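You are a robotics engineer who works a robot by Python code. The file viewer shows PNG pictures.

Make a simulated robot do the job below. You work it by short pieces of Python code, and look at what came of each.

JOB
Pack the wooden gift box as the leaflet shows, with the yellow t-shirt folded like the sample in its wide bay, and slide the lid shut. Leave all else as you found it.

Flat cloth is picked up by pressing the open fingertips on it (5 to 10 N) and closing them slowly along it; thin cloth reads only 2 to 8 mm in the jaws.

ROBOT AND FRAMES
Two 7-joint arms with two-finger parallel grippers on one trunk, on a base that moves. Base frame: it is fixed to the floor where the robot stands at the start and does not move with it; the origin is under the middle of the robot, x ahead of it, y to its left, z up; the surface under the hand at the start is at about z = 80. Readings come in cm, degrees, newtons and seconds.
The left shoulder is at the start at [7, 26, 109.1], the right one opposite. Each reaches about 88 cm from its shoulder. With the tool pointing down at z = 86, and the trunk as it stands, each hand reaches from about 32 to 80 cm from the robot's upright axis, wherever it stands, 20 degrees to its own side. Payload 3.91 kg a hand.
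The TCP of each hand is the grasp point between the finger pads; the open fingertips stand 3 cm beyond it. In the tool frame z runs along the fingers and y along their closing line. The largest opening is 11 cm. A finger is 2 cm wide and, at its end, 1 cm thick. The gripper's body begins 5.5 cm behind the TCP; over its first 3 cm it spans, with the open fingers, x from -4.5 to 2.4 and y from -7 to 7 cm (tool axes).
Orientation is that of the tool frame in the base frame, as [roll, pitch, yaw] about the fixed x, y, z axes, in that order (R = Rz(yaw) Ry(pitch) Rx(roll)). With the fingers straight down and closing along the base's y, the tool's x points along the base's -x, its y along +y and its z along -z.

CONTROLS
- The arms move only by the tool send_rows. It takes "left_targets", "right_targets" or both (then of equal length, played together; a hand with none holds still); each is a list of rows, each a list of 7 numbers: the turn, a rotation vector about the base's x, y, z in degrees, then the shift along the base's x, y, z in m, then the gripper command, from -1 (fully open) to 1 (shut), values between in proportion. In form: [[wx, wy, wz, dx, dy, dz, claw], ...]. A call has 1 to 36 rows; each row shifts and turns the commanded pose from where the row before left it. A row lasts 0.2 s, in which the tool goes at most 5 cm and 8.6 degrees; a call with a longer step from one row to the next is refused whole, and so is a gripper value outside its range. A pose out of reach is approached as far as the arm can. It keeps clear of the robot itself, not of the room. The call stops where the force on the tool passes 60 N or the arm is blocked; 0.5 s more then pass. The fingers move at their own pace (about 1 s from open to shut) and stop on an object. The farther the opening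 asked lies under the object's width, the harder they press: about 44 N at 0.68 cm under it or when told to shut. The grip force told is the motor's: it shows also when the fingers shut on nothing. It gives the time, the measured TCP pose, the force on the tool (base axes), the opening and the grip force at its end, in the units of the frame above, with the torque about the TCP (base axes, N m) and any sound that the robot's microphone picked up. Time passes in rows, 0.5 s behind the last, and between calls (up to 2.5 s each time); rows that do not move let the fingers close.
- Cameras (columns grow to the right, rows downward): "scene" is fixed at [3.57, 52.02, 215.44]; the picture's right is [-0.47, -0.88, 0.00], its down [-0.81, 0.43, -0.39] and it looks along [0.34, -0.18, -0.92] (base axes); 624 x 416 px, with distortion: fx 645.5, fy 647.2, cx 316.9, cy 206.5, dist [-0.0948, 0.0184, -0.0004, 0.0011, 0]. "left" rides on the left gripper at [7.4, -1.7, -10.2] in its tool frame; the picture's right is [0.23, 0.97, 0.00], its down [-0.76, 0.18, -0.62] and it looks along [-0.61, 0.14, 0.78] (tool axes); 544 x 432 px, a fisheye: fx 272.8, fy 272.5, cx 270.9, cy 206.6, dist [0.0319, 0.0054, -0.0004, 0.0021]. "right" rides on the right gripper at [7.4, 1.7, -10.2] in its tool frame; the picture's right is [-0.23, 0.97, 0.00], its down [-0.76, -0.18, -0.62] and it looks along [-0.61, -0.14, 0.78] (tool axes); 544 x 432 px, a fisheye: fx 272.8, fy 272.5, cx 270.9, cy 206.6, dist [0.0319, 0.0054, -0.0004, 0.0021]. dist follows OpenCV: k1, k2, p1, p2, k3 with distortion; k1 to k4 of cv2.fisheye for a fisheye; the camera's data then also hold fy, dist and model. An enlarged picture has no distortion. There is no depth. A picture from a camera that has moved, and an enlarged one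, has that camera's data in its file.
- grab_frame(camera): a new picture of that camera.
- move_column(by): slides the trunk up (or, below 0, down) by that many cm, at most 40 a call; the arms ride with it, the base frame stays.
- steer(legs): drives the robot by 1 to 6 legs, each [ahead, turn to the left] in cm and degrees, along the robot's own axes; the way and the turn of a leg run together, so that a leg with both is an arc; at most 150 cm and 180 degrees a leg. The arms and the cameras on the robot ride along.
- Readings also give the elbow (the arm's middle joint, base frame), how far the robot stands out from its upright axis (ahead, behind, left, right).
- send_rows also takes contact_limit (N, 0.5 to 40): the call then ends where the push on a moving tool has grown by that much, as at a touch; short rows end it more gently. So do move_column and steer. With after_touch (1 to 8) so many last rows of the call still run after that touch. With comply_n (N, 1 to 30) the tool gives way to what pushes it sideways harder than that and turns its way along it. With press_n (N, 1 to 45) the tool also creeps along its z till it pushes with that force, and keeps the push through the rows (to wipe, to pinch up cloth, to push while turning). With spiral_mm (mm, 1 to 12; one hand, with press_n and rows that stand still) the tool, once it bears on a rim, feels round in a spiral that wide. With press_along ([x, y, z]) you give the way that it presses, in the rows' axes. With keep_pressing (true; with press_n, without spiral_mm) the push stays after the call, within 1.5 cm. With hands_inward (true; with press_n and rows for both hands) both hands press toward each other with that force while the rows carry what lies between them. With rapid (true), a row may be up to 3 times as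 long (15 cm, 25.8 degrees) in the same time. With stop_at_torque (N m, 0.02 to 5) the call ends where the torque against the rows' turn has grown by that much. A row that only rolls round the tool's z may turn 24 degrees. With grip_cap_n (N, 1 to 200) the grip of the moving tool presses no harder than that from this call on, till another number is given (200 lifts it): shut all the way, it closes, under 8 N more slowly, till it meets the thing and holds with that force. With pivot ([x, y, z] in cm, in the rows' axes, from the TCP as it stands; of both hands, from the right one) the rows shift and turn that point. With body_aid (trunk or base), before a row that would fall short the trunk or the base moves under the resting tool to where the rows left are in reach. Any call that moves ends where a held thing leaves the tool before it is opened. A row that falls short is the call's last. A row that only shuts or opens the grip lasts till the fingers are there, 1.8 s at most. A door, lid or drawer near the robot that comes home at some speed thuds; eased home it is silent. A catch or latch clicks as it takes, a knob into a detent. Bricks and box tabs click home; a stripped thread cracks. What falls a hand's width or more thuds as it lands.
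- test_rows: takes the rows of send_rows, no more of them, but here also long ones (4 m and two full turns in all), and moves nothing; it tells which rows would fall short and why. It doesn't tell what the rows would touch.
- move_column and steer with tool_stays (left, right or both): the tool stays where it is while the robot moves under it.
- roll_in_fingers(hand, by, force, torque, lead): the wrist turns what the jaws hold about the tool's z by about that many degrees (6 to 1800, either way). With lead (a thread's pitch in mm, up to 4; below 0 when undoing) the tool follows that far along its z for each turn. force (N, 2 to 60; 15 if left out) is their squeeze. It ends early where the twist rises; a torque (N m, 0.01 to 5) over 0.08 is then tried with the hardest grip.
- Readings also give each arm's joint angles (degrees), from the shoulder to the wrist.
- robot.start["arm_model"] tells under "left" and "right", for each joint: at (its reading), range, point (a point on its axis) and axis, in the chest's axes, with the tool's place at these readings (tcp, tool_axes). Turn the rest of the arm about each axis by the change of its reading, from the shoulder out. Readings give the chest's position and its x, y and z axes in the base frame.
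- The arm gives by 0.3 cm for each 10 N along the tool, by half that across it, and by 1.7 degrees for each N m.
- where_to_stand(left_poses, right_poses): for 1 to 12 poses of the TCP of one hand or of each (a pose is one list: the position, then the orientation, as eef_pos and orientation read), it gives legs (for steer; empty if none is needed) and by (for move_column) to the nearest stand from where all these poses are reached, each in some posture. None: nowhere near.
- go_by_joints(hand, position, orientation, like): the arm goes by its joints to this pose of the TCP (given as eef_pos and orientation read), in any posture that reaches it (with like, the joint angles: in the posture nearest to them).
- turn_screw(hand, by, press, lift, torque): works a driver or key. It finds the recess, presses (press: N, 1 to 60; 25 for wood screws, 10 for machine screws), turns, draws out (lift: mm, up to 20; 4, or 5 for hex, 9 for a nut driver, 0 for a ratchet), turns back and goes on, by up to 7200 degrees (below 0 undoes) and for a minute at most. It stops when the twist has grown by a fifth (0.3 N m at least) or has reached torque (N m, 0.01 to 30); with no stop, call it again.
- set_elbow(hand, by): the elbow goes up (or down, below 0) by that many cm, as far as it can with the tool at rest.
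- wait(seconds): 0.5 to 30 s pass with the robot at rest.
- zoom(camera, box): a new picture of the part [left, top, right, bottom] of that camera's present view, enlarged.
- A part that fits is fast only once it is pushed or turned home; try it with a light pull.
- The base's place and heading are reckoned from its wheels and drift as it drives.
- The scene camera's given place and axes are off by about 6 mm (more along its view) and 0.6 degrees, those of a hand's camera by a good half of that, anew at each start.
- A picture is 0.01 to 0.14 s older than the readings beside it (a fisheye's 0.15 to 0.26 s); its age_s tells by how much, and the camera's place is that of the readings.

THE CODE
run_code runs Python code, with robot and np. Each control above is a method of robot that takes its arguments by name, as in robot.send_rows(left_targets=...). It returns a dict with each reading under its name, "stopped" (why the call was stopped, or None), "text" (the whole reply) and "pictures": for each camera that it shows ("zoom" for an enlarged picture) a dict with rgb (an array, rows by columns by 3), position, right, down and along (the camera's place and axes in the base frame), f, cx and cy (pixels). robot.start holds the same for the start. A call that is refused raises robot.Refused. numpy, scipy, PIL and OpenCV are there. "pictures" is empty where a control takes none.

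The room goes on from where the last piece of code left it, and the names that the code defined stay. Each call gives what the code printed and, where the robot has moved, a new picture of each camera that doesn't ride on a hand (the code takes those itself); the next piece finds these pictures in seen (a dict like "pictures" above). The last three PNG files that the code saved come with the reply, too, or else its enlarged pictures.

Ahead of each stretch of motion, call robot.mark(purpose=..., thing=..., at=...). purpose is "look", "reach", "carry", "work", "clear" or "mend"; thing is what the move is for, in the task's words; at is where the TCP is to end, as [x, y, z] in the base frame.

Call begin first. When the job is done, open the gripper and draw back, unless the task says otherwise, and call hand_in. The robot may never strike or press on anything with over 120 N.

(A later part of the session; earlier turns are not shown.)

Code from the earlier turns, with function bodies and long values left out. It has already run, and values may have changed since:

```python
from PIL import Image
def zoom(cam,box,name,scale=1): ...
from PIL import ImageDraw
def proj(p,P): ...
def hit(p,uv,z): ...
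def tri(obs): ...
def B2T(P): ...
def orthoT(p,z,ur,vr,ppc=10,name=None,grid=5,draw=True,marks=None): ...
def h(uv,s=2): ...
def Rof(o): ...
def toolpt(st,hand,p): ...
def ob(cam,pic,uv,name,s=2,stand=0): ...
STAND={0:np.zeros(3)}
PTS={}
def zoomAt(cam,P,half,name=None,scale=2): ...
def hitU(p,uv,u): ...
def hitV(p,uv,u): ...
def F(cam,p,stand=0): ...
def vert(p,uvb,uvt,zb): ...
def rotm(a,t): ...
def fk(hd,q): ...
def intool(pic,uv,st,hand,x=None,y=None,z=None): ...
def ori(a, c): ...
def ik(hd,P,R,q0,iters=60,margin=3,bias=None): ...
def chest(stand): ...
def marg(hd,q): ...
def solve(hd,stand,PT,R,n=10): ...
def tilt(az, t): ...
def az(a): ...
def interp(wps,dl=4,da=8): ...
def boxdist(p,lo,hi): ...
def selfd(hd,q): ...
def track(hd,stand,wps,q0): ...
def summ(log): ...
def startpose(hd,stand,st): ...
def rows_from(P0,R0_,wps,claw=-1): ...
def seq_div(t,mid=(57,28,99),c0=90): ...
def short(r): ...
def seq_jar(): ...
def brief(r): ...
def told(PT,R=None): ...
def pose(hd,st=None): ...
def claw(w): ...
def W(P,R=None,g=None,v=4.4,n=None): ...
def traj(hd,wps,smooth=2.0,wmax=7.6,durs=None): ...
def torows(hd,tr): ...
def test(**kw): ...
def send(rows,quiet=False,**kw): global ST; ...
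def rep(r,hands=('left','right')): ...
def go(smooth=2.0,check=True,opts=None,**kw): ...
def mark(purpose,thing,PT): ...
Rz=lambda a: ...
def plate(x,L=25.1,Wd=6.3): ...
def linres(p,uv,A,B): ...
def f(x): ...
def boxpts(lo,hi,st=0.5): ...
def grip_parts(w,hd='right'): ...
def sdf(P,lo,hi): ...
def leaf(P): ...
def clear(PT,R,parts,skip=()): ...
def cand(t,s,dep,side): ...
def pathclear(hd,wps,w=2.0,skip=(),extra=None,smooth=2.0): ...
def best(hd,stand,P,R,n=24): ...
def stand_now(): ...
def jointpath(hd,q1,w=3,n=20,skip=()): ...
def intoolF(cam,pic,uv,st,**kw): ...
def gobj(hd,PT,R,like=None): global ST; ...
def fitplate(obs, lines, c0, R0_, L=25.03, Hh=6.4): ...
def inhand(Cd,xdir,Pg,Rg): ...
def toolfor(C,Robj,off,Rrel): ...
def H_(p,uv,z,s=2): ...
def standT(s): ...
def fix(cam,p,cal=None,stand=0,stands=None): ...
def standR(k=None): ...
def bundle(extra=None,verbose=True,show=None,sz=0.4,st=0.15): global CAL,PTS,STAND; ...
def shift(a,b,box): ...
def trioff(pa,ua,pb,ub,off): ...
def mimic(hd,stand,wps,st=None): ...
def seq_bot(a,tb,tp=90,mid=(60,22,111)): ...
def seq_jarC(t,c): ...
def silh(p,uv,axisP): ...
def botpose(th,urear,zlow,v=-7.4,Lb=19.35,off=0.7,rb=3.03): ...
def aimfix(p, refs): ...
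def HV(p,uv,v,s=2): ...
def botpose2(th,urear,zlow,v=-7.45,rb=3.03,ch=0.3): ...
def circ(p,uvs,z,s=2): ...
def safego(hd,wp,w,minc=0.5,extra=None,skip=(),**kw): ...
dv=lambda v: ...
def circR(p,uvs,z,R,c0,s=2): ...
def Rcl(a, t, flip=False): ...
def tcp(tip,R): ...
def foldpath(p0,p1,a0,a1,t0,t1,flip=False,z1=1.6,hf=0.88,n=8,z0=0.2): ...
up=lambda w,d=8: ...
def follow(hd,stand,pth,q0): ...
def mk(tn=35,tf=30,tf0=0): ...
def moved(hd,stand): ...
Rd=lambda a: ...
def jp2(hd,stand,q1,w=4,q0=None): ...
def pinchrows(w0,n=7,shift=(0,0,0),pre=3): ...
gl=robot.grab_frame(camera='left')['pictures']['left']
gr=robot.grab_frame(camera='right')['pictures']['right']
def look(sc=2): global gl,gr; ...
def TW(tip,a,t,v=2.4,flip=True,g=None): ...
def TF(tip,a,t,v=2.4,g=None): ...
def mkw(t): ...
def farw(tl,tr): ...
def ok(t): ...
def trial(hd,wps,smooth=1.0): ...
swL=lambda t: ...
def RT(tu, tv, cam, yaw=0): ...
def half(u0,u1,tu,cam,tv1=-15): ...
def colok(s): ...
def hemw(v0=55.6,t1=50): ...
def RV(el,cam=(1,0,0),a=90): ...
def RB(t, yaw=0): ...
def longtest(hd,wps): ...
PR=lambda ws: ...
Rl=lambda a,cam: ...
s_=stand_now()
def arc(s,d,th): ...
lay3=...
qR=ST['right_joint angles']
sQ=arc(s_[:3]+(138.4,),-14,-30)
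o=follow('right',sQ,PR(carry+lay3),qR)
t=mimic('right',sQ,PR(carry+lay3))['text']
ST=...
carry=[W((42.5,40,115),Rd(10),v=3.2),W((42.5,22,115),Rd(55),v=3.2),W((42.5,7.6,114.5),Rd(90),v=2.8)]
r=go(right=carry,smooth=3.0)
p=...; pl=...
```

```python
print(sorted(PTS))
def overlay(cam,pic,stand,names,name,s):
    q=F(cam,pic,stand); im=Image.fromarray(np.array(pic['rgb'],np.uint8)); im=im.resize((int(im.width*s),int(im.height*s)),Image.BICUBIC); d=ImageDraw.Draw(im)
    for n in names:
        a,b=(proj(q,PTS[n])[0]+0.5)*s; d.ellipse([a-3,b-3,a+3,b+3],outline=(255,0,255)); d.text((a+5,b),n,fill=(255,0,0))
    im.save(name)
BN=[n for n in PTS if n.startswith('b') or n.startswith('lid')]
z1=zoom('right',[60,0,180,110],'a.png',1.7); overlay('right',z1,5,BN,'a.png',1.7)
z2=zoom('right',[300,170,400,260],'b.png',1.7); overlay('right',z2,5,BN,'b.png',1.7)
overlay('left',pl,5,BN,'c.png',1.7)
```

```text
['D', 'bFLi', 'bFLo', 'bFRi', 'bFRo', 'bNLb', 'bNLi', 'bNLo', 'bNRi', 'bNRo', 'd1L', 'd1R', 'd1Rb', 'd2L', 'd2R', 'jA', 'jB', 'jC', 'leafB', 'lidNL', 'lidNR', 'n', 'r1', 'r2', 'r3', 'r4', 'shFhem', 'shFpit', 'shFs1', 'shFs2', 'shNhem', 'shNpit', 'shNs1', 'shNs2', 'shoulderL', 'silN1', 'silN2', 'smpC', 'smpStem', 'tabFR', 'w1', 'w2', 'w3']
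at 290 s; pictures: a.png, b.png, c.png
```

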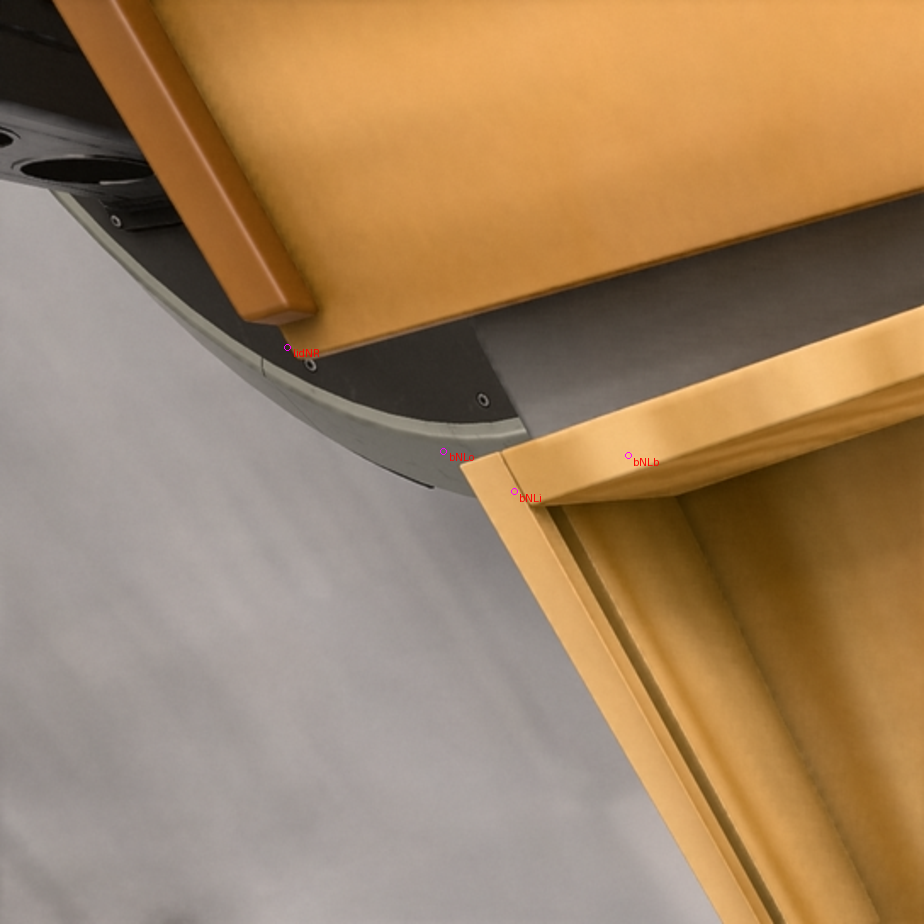

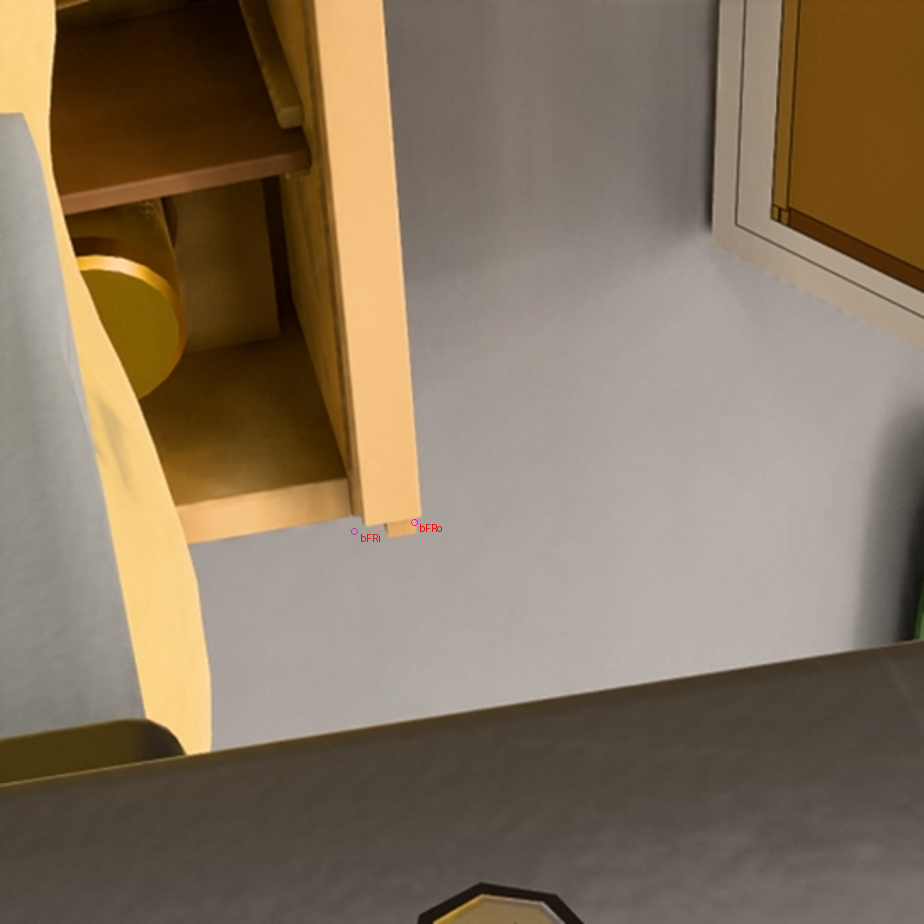

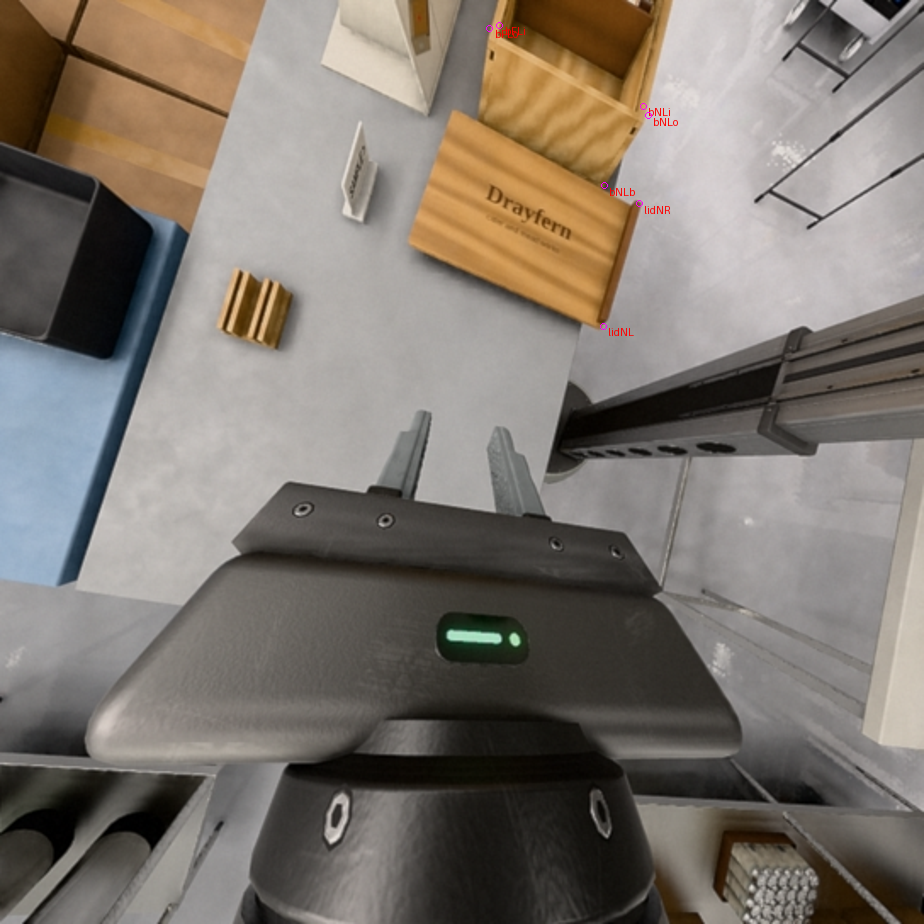

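```python
for nm,uv in (('bNLo',(460,466)),('bNLi',(533,505)),('lidNR',(299,359))): ob('right',z1,uv,nm,1.7,5)
for nm,uv in (('bFRo',(421,515)),('bFRi',(365,525))): ob('right',z2,uv,nm,1.7,5)
ob('left',pl,(600,328),'lidNL',1.7,5)
bundle(show=['bNLo','bNLi','bFRo','bFRi','lidNR','lidNL'])
rep(ST,['right'])
pz=F('scene',p)
for nm,uv in (('hem L',(575,376)),('hem mid',(650,374)),('hem R',(770,340)),('collar L',(515,268))):
    print(nm,[B2T(hit(pz,h(uv,2),zz)).round(1) for zz in (91,93,95)])
pl3=zoom('left',[200,0,380,60],'a.png',1.7)
```

```text
cost 182.0 tip [0.96 2.49] {'scene': [-0.26, 0.52, 1.08, 0.29, -0.2, -0.12], 'left': [0.42, 0.35, -0.01, 0.14, -0.04, -0.08], 'right': [0.1, -0.17, -0.01, 0.01, 0.01, 0.01]} {1: [0.93, -1.1, -0.12, -0.01, -0.23, -0.06], 2: [1.09, -1.25, -0.1, 0.12, -0.04, 0.11], 3: [1.61, -1.42, 0.5, -0.17, 0.02, -0.14], 4: [0.0, -0.0, 0.0, 0.0, -0.0, -0.0], 5: [1.45, -1.03, 0.08, 0.22, 0.2, -0.1]}
bNLo [22.61 19.89 89.4 ] [0.04, 0.05, 0.07]
bNLi [23.83 18.74 89.39] [0.04, 0.09, 0.09]
bFRo [ 50.42 -19.32  89.37] [0.09, 0.04, 0.05, 0.08, 0.0]
bFRi [ 49.19 -19.3   89.38] [0.04, 0.05, 0.19, 0.37, 0.09, 0.06]
lidNR [15.76 23.99 82.75] [0.04, 0.17, 0.18]
lidNL [17.15 50.3  82.65] [0.02, 0.03, 0.07]
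stopped: None | t 288.9 chest z 138.57
right T [ 42.43   7.52 114.91] z [-0.004  0.005 -1.   ] x [0.009 1.    0.005] F [-0.3 -0.2 -0.5] M [ 0.01 -0.05 -0.11] w 0.5 g 43.6 
   q [112.9, 37.6, -129.1, 87.5, -66.3, 19.2, -140.1] el [ 19.   1. 149.]
   right joints allow a turn about the tool's z of : [310.0, -30.0]
hem L [array([39.1, 11.3, 91. ]), array([38.4, 11.9, 93. ]), array([37.7, 12.6, 95. ])]
hem mid [array([38.2,  7.9, 91. ]), array([37.5,  8.6, 93. ]), array([36.8,  9.3, 95. ])]
hem R [array([38.3,  2. , 91. ]), array([37.6,  2.7, 93. ]), array([36.9,  3.5, 95. ])]
collar L [array([45.1, 12. , 91. ]), array([44.3, 12.7, 93. ]), array([43.5, 13.3, 95. ])]
at 290 s; pictures: a.png
```

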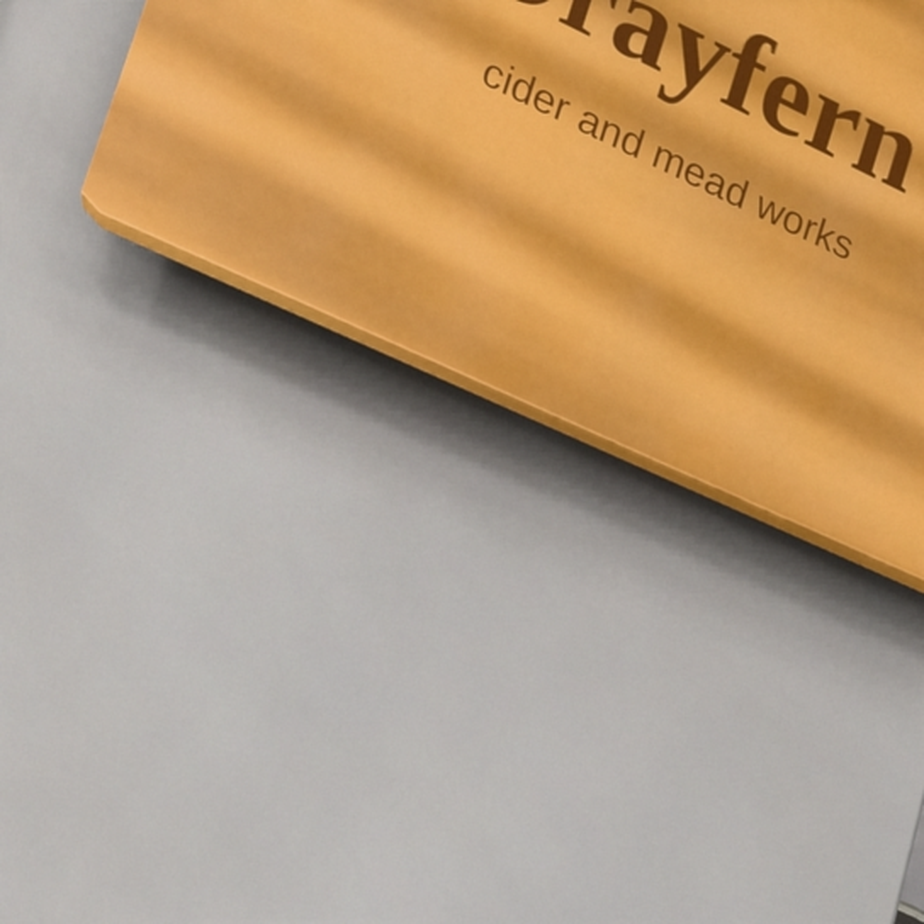

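```python
def TB(q,t,v=2.6,g=None): return W(tcp(q,RB(t)),RB(t),g=g,v=v)
w1=[TB((50,7.7,112.5),18),TB((53.5,7.7,110.5),27),TB((53.5,7.7,106.5),28,1.8)]
w2=[TB((45,7.7,103.5),32),TB((39,7.7,99),36),TB((33.5,7.7,92.5),36),TB((29.2,7.7,88.5),30),TB((28.9,7.7,86),22)]
print(trial('right',w1+w2)[:300]); print(pathclear('right',w1+w2,0.5))
r=go(right=w1,smooth=2.0)
if r:
    look()
    p=zoom('scene',[360,90,540,270],'c.png',2); pz=F('scene',p)
```

```text
every row is in reach
(22, [((1.8, 'fing', 'near'), 22), ((1.93, 'fing', 'near'), 21), ((2.8, 'fing', 'near'), 20)])
stopped: None | t 292.3 chest z 138.56
right T [ 52.3    7.74 108.71] z [ 0.469 -0.006 -0.883] x [ 0.     1.    -0.007] F [-0.3 -0.1 -0.5] M [ 0.04  0.03 -0.03] w 0.46 g 43.5 
   q [99.3, 41.7, -122.1, 85.5, -42.3, -8.1, -144.3] el [ 19.  -1. 142.]
   right joints allow a turn about the tool's z of : [340.0, -40.0]
at 293 s; pictures: scene, a.png, b.png, c.png
```

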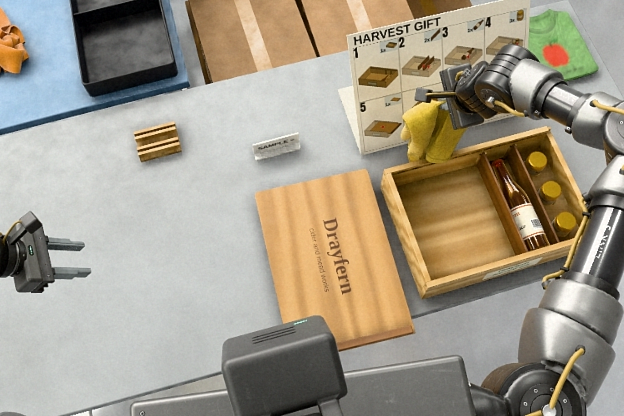

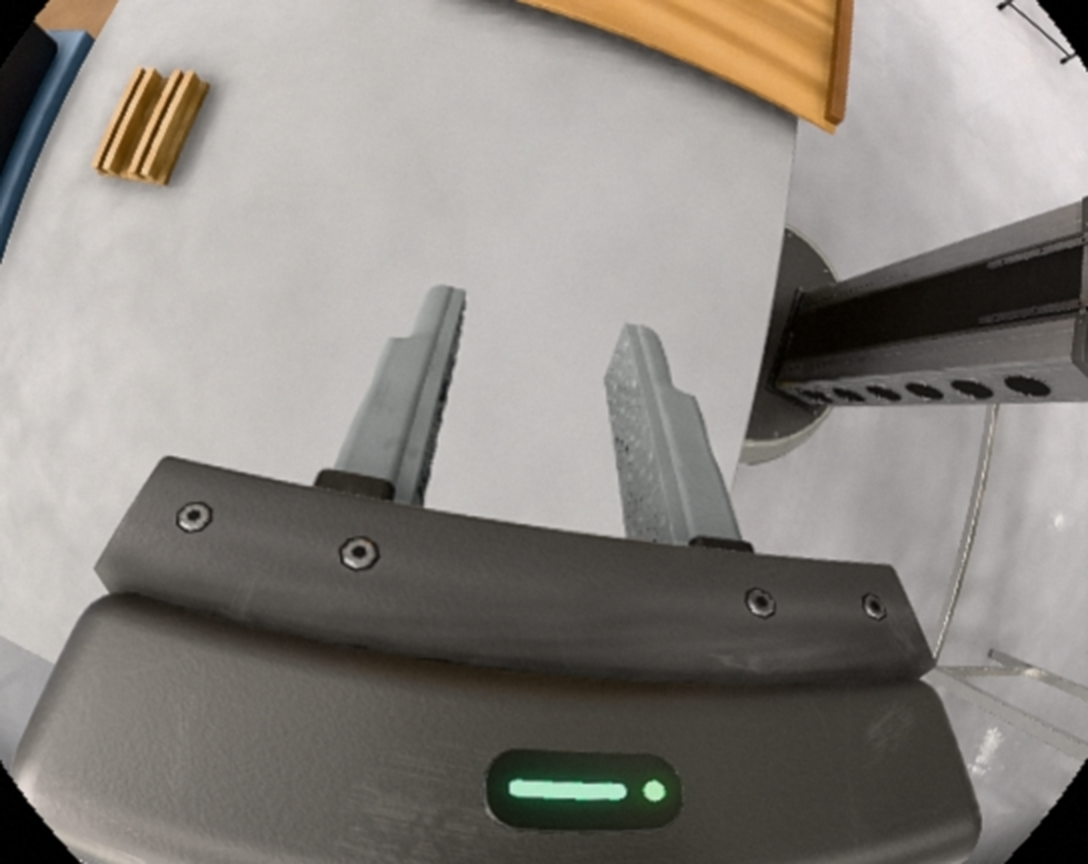

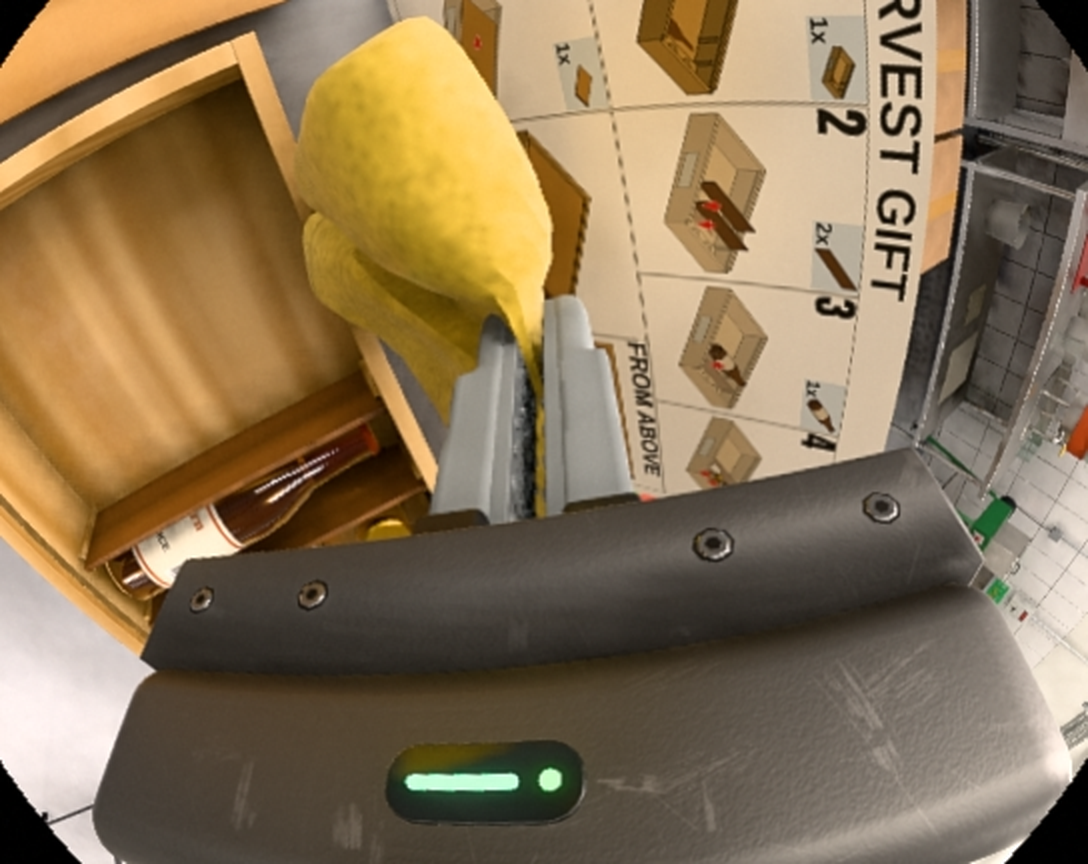

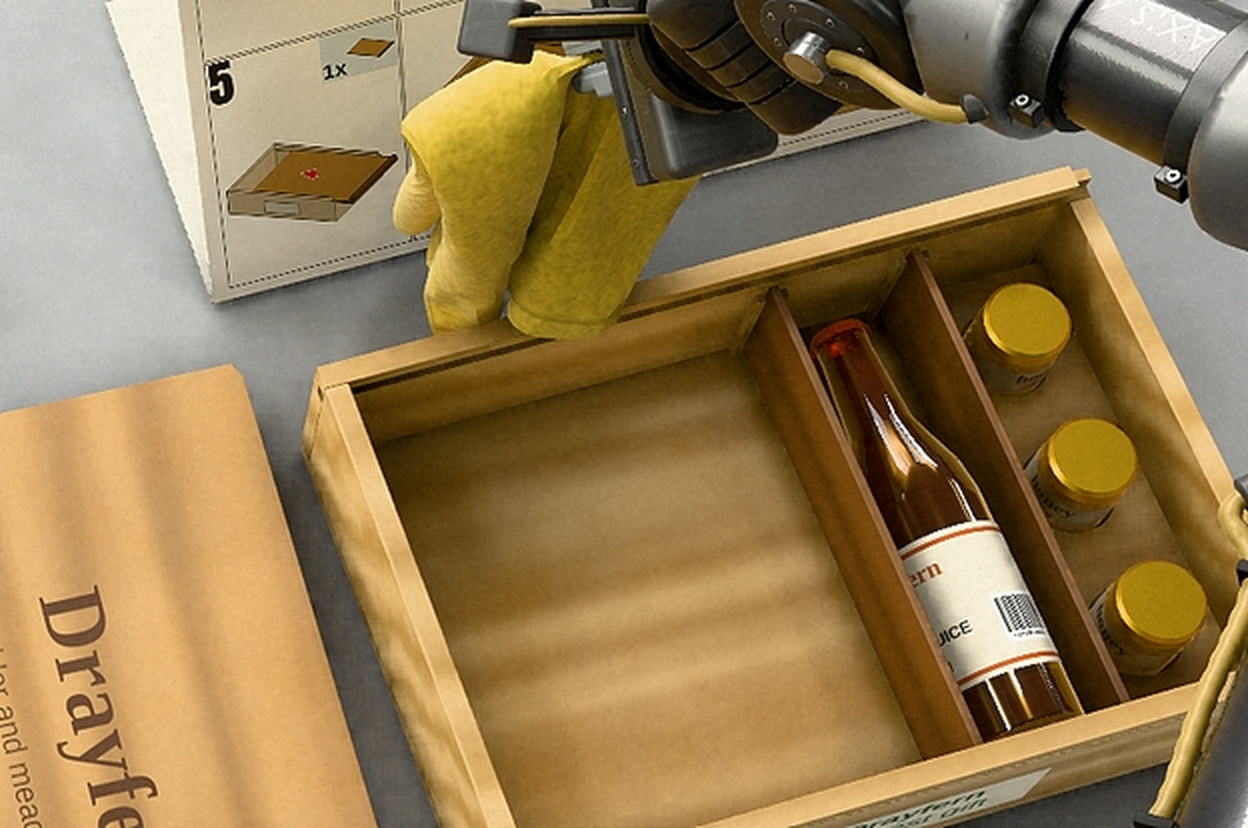

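```python
pa=zoom('scene',[400,130,470,180],'a.png',1.6); A=F('scene',pa)
pb=zoom('right',[110,70,260,240],'b.png',1.7); Bq=F('right',pb,5)
rep(ST,['right'])
```

```text
stopped: None | t 292.3 chest z 138.56
right T [ 52.3    7.74 108.71] z [ 0.469 -0.006 -0.883] x [ 0.     1.    -0.007] F [-0.3 -0.1 -0.5] M [ 0.04  0.03 -0.03] w 0.46 g 43.5 
   q [99.3, 41.7, -122.1, 85.5, -42.3, -8.1, -144.3] el [ 19.  -1. 142.]
   right joints allow a turn about the tool's z of : [340.0, -40.0]
at 293 s; pictures: a.png, b.png
```

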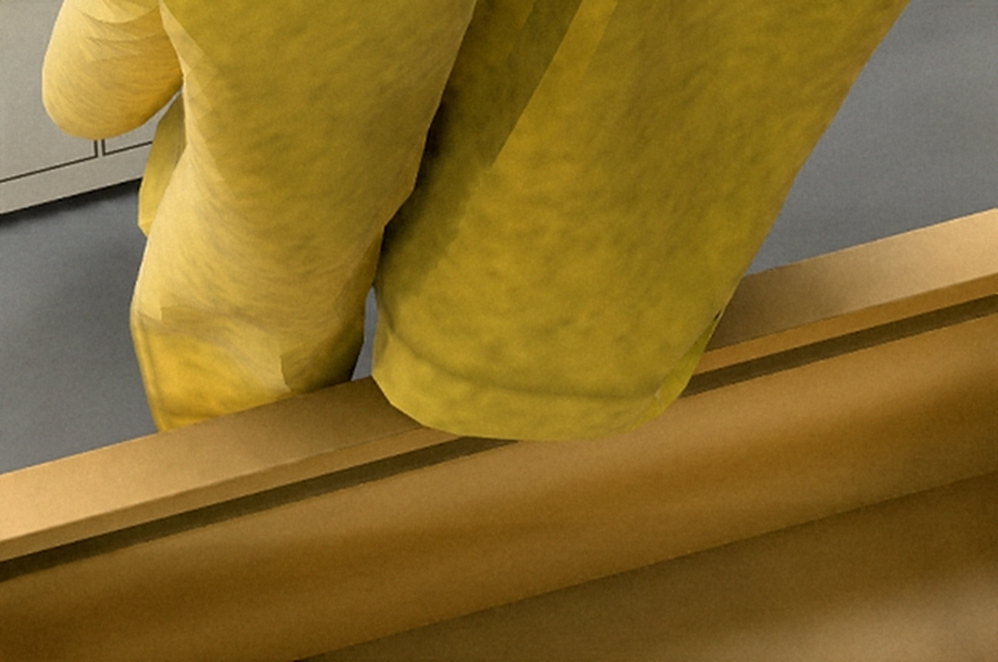

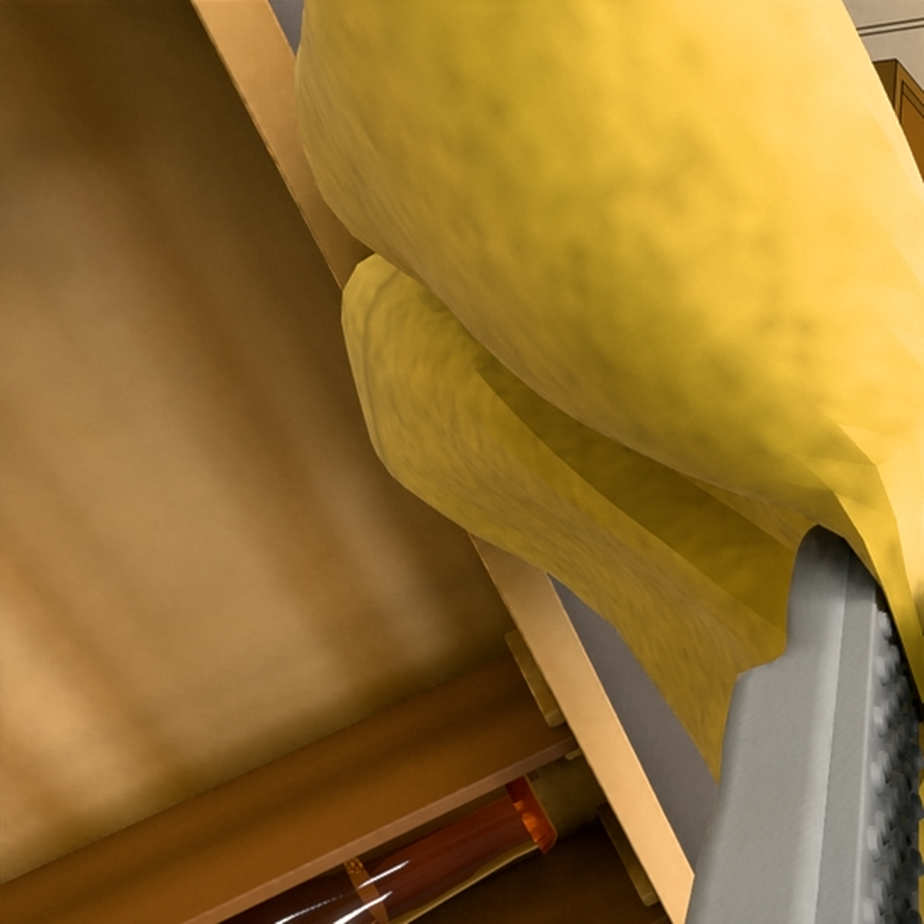

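```python
w1=[TB((55.5,7.7,108.3),28,1.6),TB((58,7.7,107.5),28,1.6),TB((57.3,7.7,103.8),28,1.6),TB((51,7.7,102),34,2.2),TB((45,7.7,100),38,2.2)]
print(pathclear('right',w1,0.5))
r=go(right=w1,smooth=1.5)
if r:
    look()
    p=zoom('scene',[360,110,540,290],'c.png',2); pz=F('scene',p)
```

```text
(14, [((10.75, 'fing', 'far'), 12), ((10.78, 'fing', 'far'), 13), ((10.85, 'fing', 'far'), 14)])
stopped: None | t 296.3 chest z 138.65
right T [ 43.45   7.7  101.98] z [ 0.618  0.004 -0.786] x [-0.001  1.     0.004] F [-0.2 -0.2 -0.1] M [0.06 0.02 0.  ] w 0.46 g 43.7 
   q [89.6, 55.4, -125.5, 105.0, -21.2, -30.2, -153.3] el [ 12.  -6. 137.]
   right joints allow a turn about the tool's z of : [340.0, -20.0]
at 297 s; pictures: scene, a.png, b.png, c.png
```

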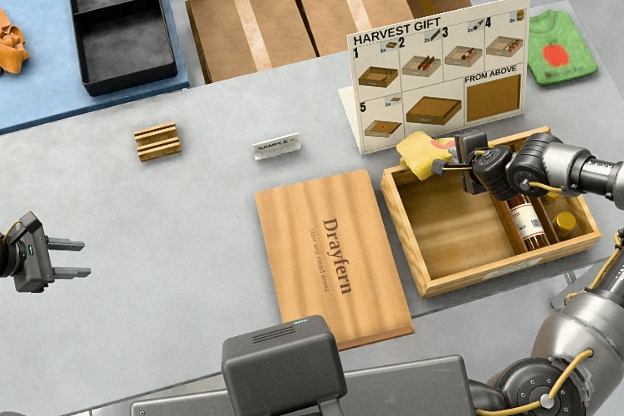

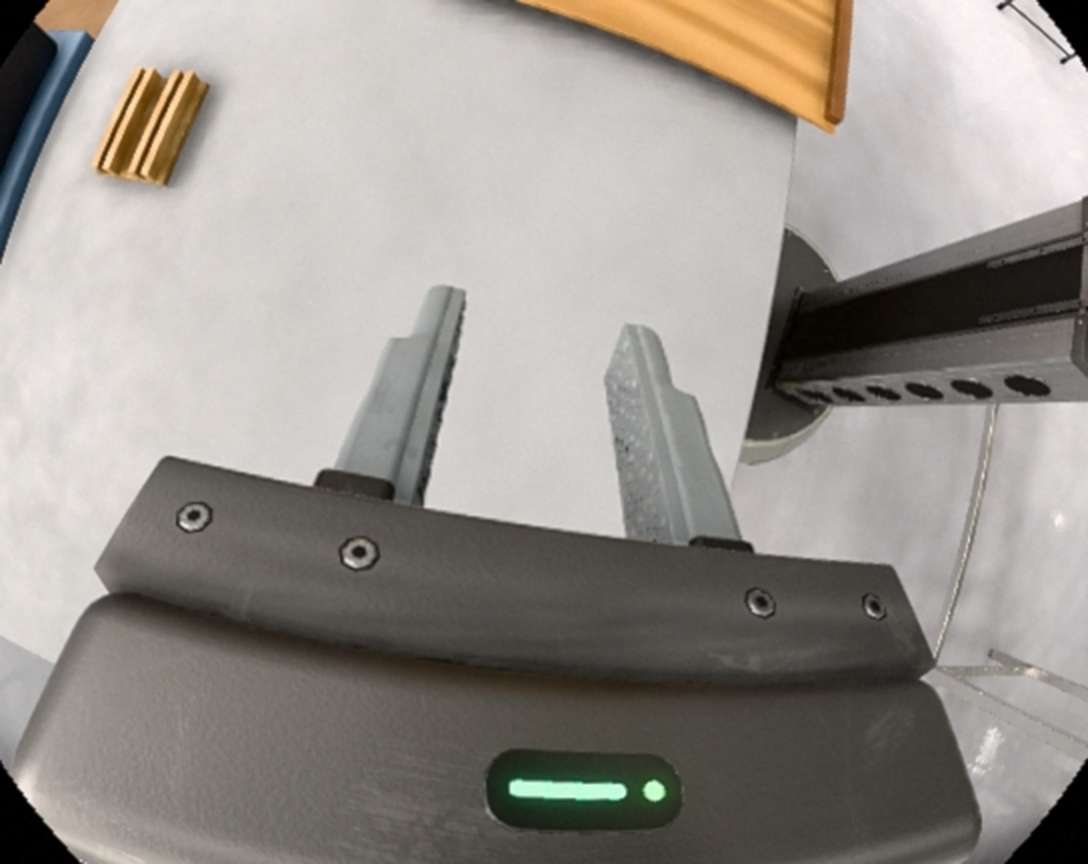

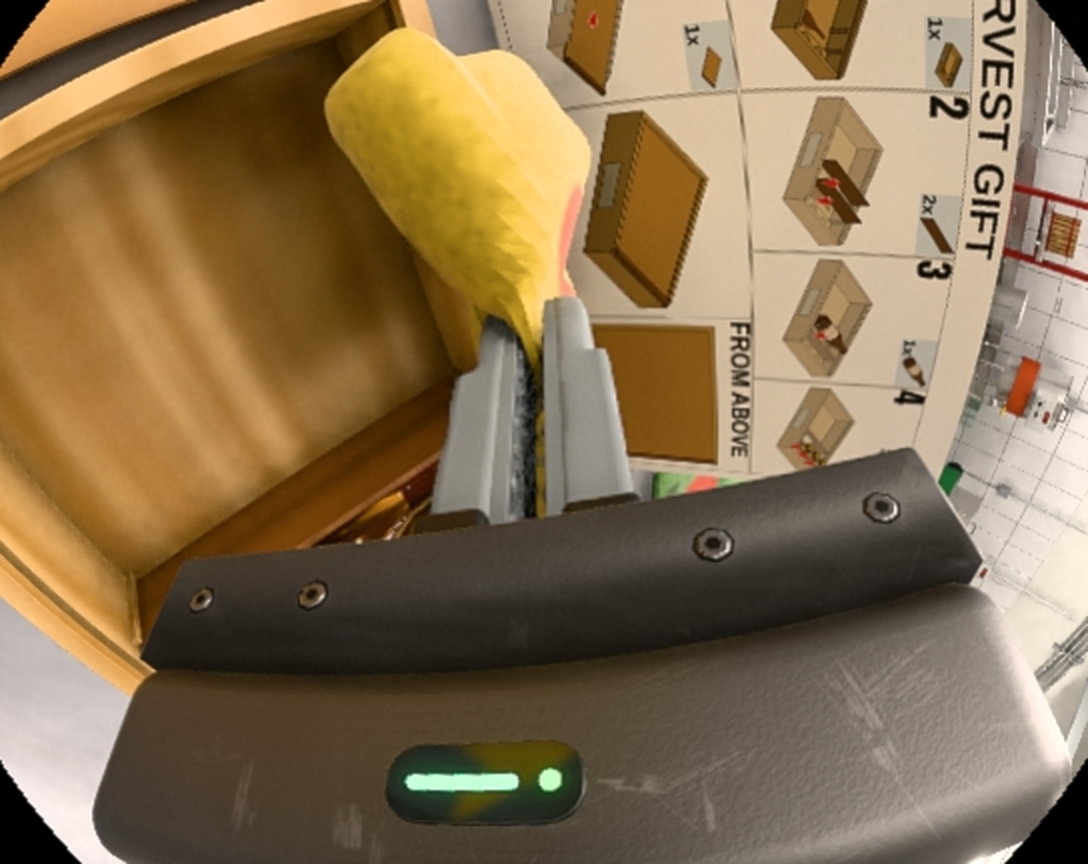

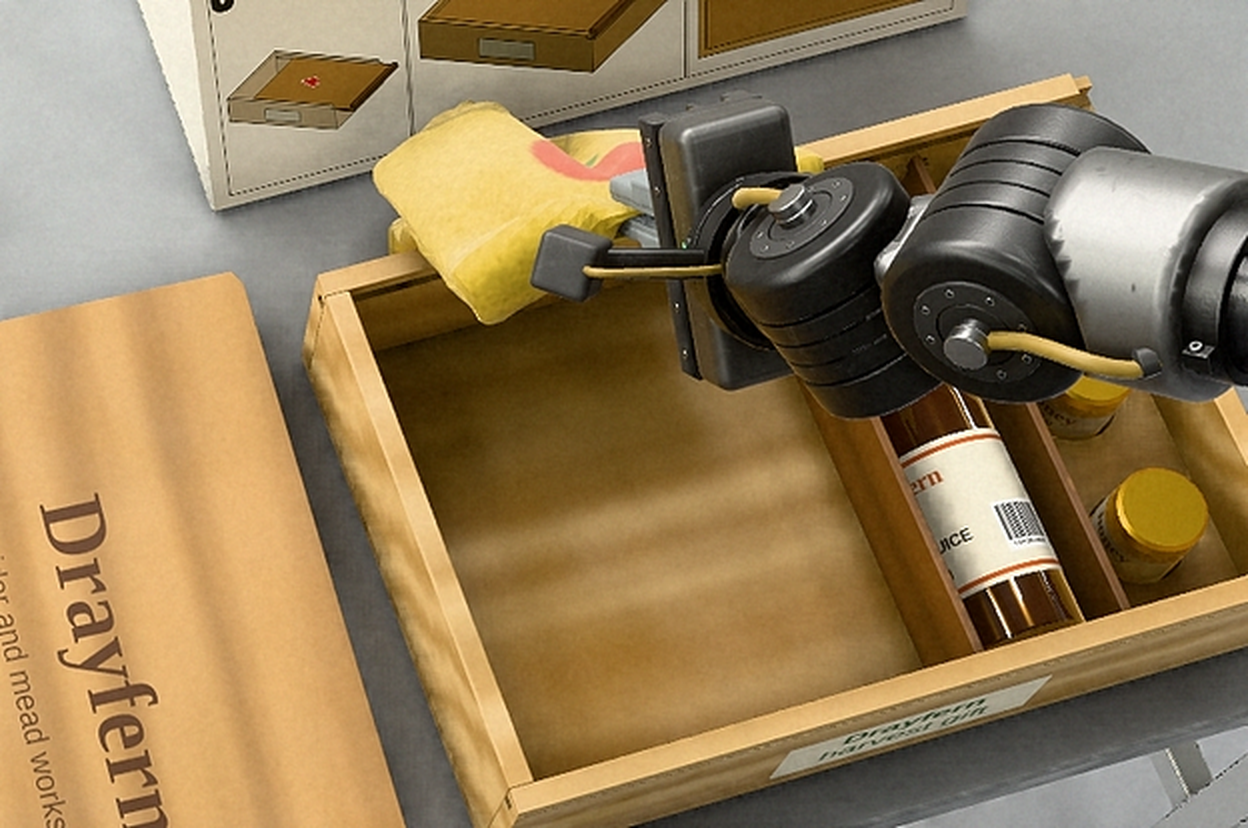

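```python
w2=[TB((39,7.7,96),40,2.2),TB((33.5,7.7,91.5),38,2.2),TB((29.4,7.7,88.3),30,1.8)]
print(trial('right',w2+[TB((28.9,7.7,86),22)])[:200],pathclear('right',w2,0.5))
r=go(right=w2,smooth=1.5)
if r:
    look()
    p=zoom('scene',[360,120,540,300],'c.png',2); pz=F('scene',p)
```

```text
every row is in reach (12, [((2.62, 'fing', 'near'), 12), ((3.04, 'fing', 'near'), 11), ((3.43, 'body', 'near'), 10)])
stopped: None | t 299.8 chest z 138.56
right T [28.15  7.69 90.6 ] z [ 0.496 -0.005 -0.868] x [ 0.004  1.    -0.003] F [-0.1 -0.   0.1] M [ 0.02 -0.03 -0.02] w 0.46 g 44.6 
   q [71.2, 63.0, -129.0, 112.4, -6.0, -38.7, -166.5] el [  6.  -8. 130.]
   right joints allow a turn about the tool's z of : [350.0, -10.0]
at 300 s; pictures: scene, a.png, b.png, c.png
```

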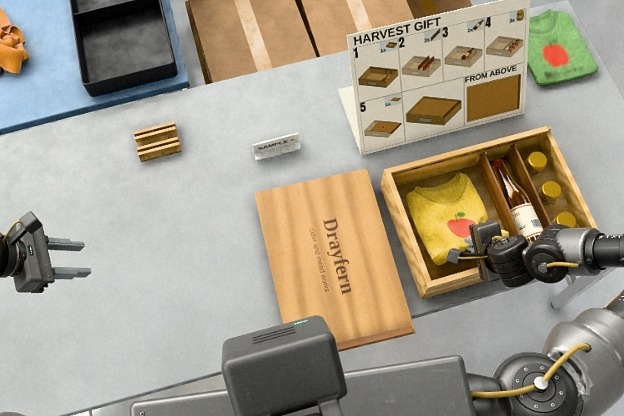

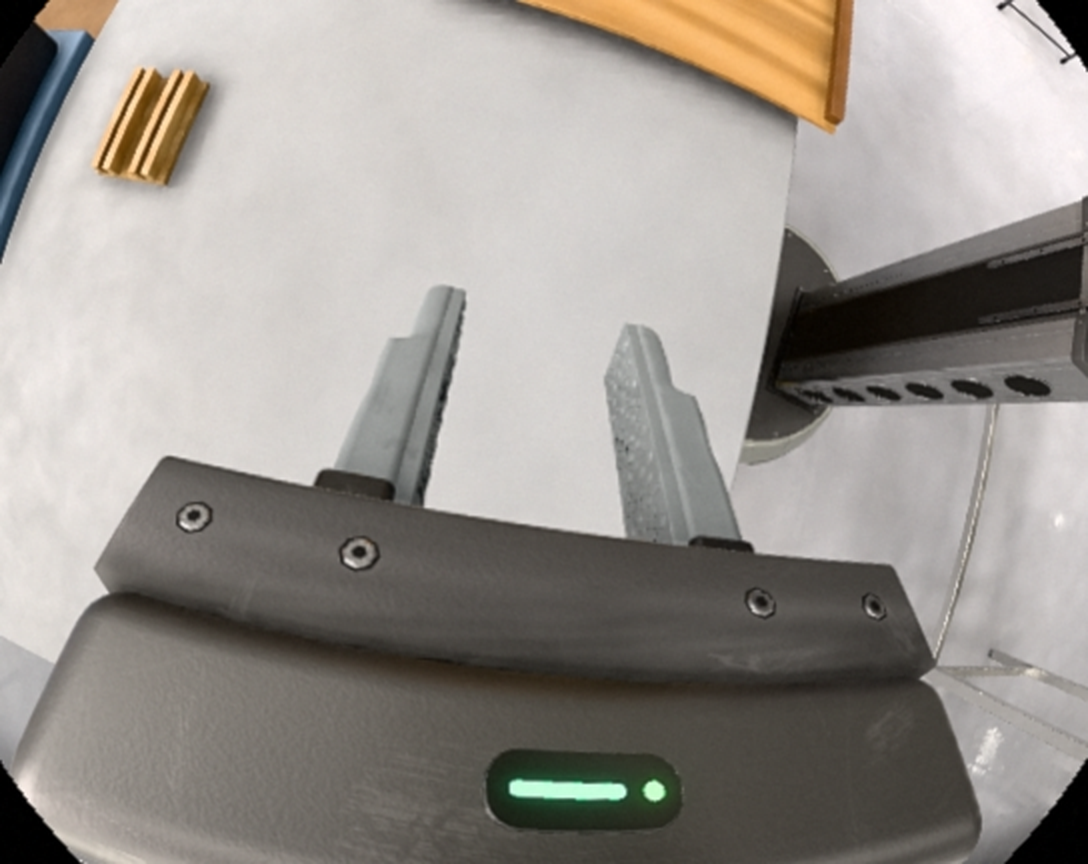

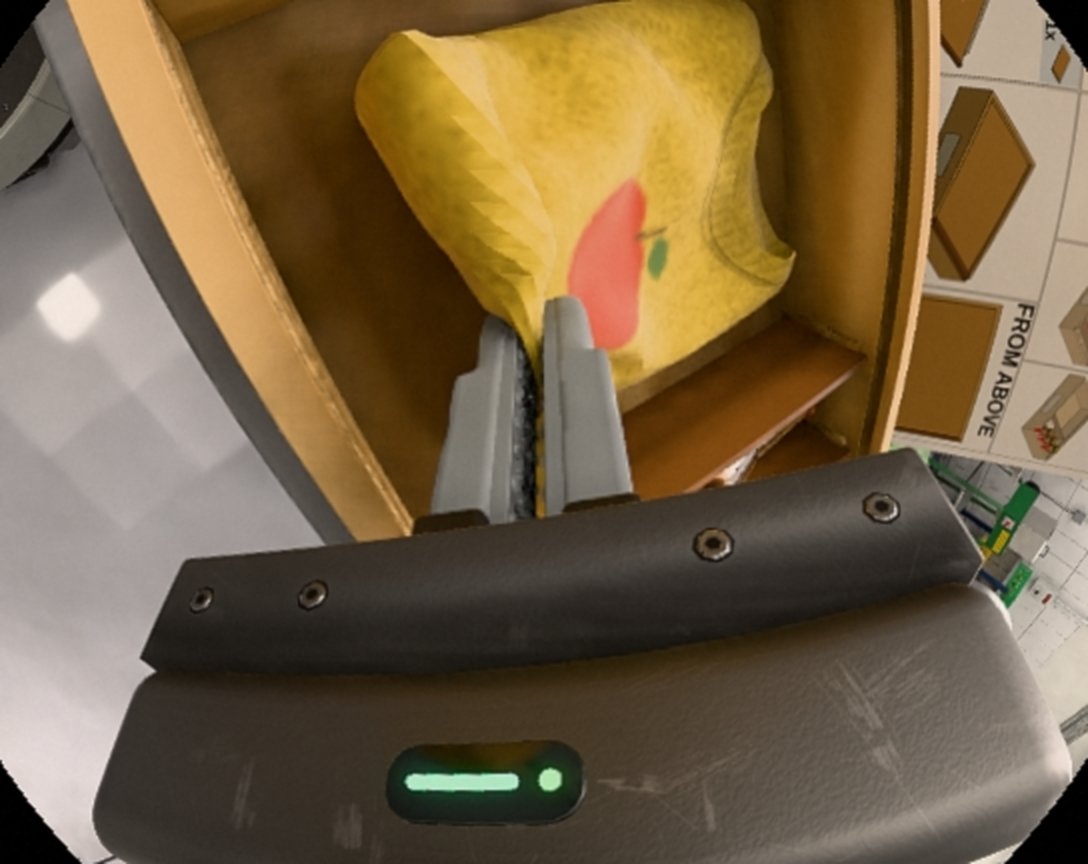

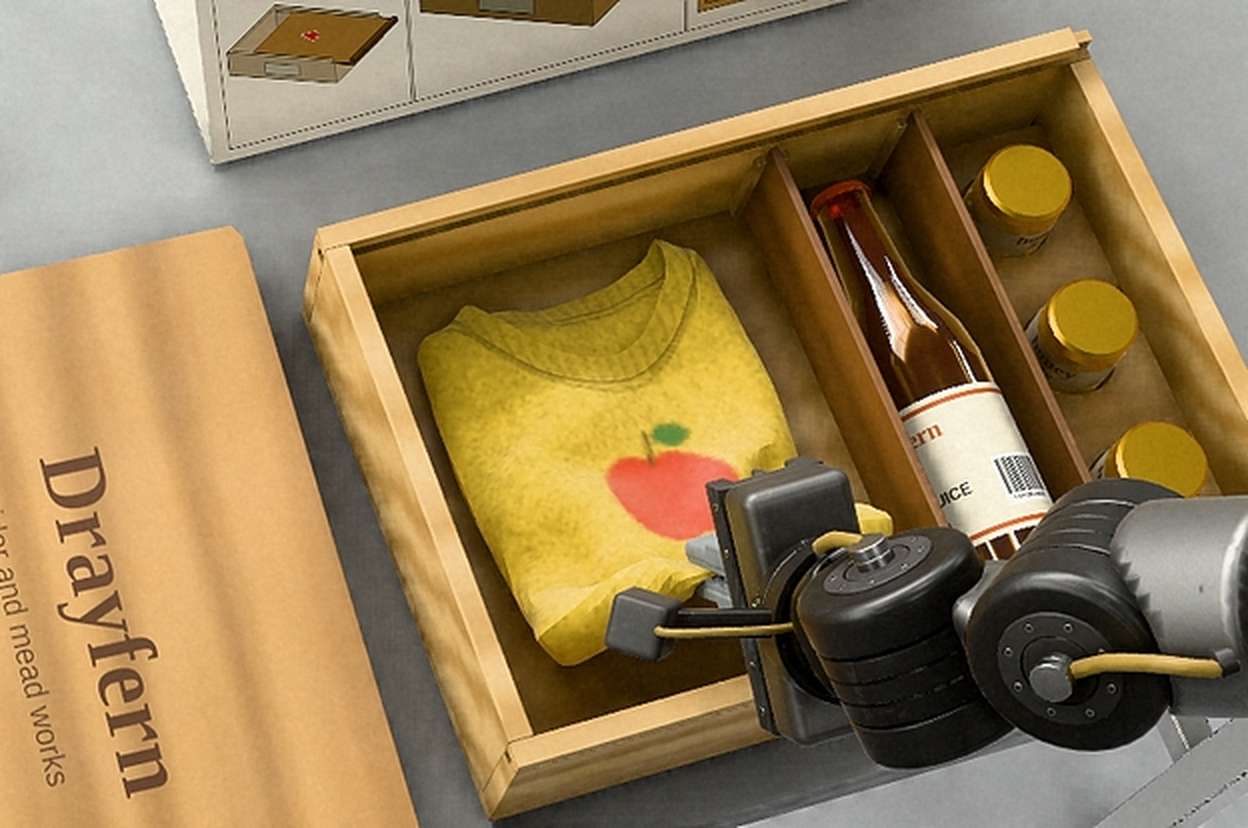

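```python
w3=[TB((28.4,7.7,86.3),22,1.5),TB((28.1,7.7,84.6),14,1.5),W(None,None,claw(2.2),n=3),TB((28.0,7.7,91),10,2.2),TB((30,7.7,98),5,3.2)]
print(pathclear('right',w3,2.2))
mark('carry','yellow t-shirt',w3[1]['P'])
r=go(right=w3[:2],smooth=1.0)
if r:
    mark('clear','yellow t-shirt',w3[-1]['P'])
    r=go(right=w3[2:],smooth=1.0)
    look()
    p=zoom('scene',[370,140,520,290],'c.png',2); pz=F('scene',p)
```

```text
(13, [((0.53, 'fing', 'near'), 4), ((0.54, 'fing', 'near'), 3), ((0.55, 'fing', 'near'), 5)])
stopped: None | t 301.0 chest z 138.56
right T [27.51  7.72 87.09] z [ 0.246  0.003 -0.969] x [-0.003  1.     0.002] F [-0.1 -0.   0.4] M [ 0.03 -0.16 -0.01] w 0.46 g 44.3 
   q [71.9, 55.8, -125.0, 103.7, -29.0, -27.9, -151.8] el [ 10.  -6. 130.]
   right joints allow a turn about the tool's z of : [340.0, -20.0]
stopped: None | t 303.9 chest z 138.59
right T [ 29.76   7.65 100.5 ] z [ 0.086  0.    -0.996] x [-0.003  1.     0.   ] F [-0.2 -0.  -0.2] M [-0.   -0.04  0.  ] w 2.19 g 0.1 
   q [93.4, 55.8, -122.4, 112.2, -58.2, -12.5, -135.6] el [ 12.  -6. 138.]
   right joints allow a turn about the tool's z of : [310.0, -40.0]
at 304 s; pictures: scene, a.png, b.png, c.png
```

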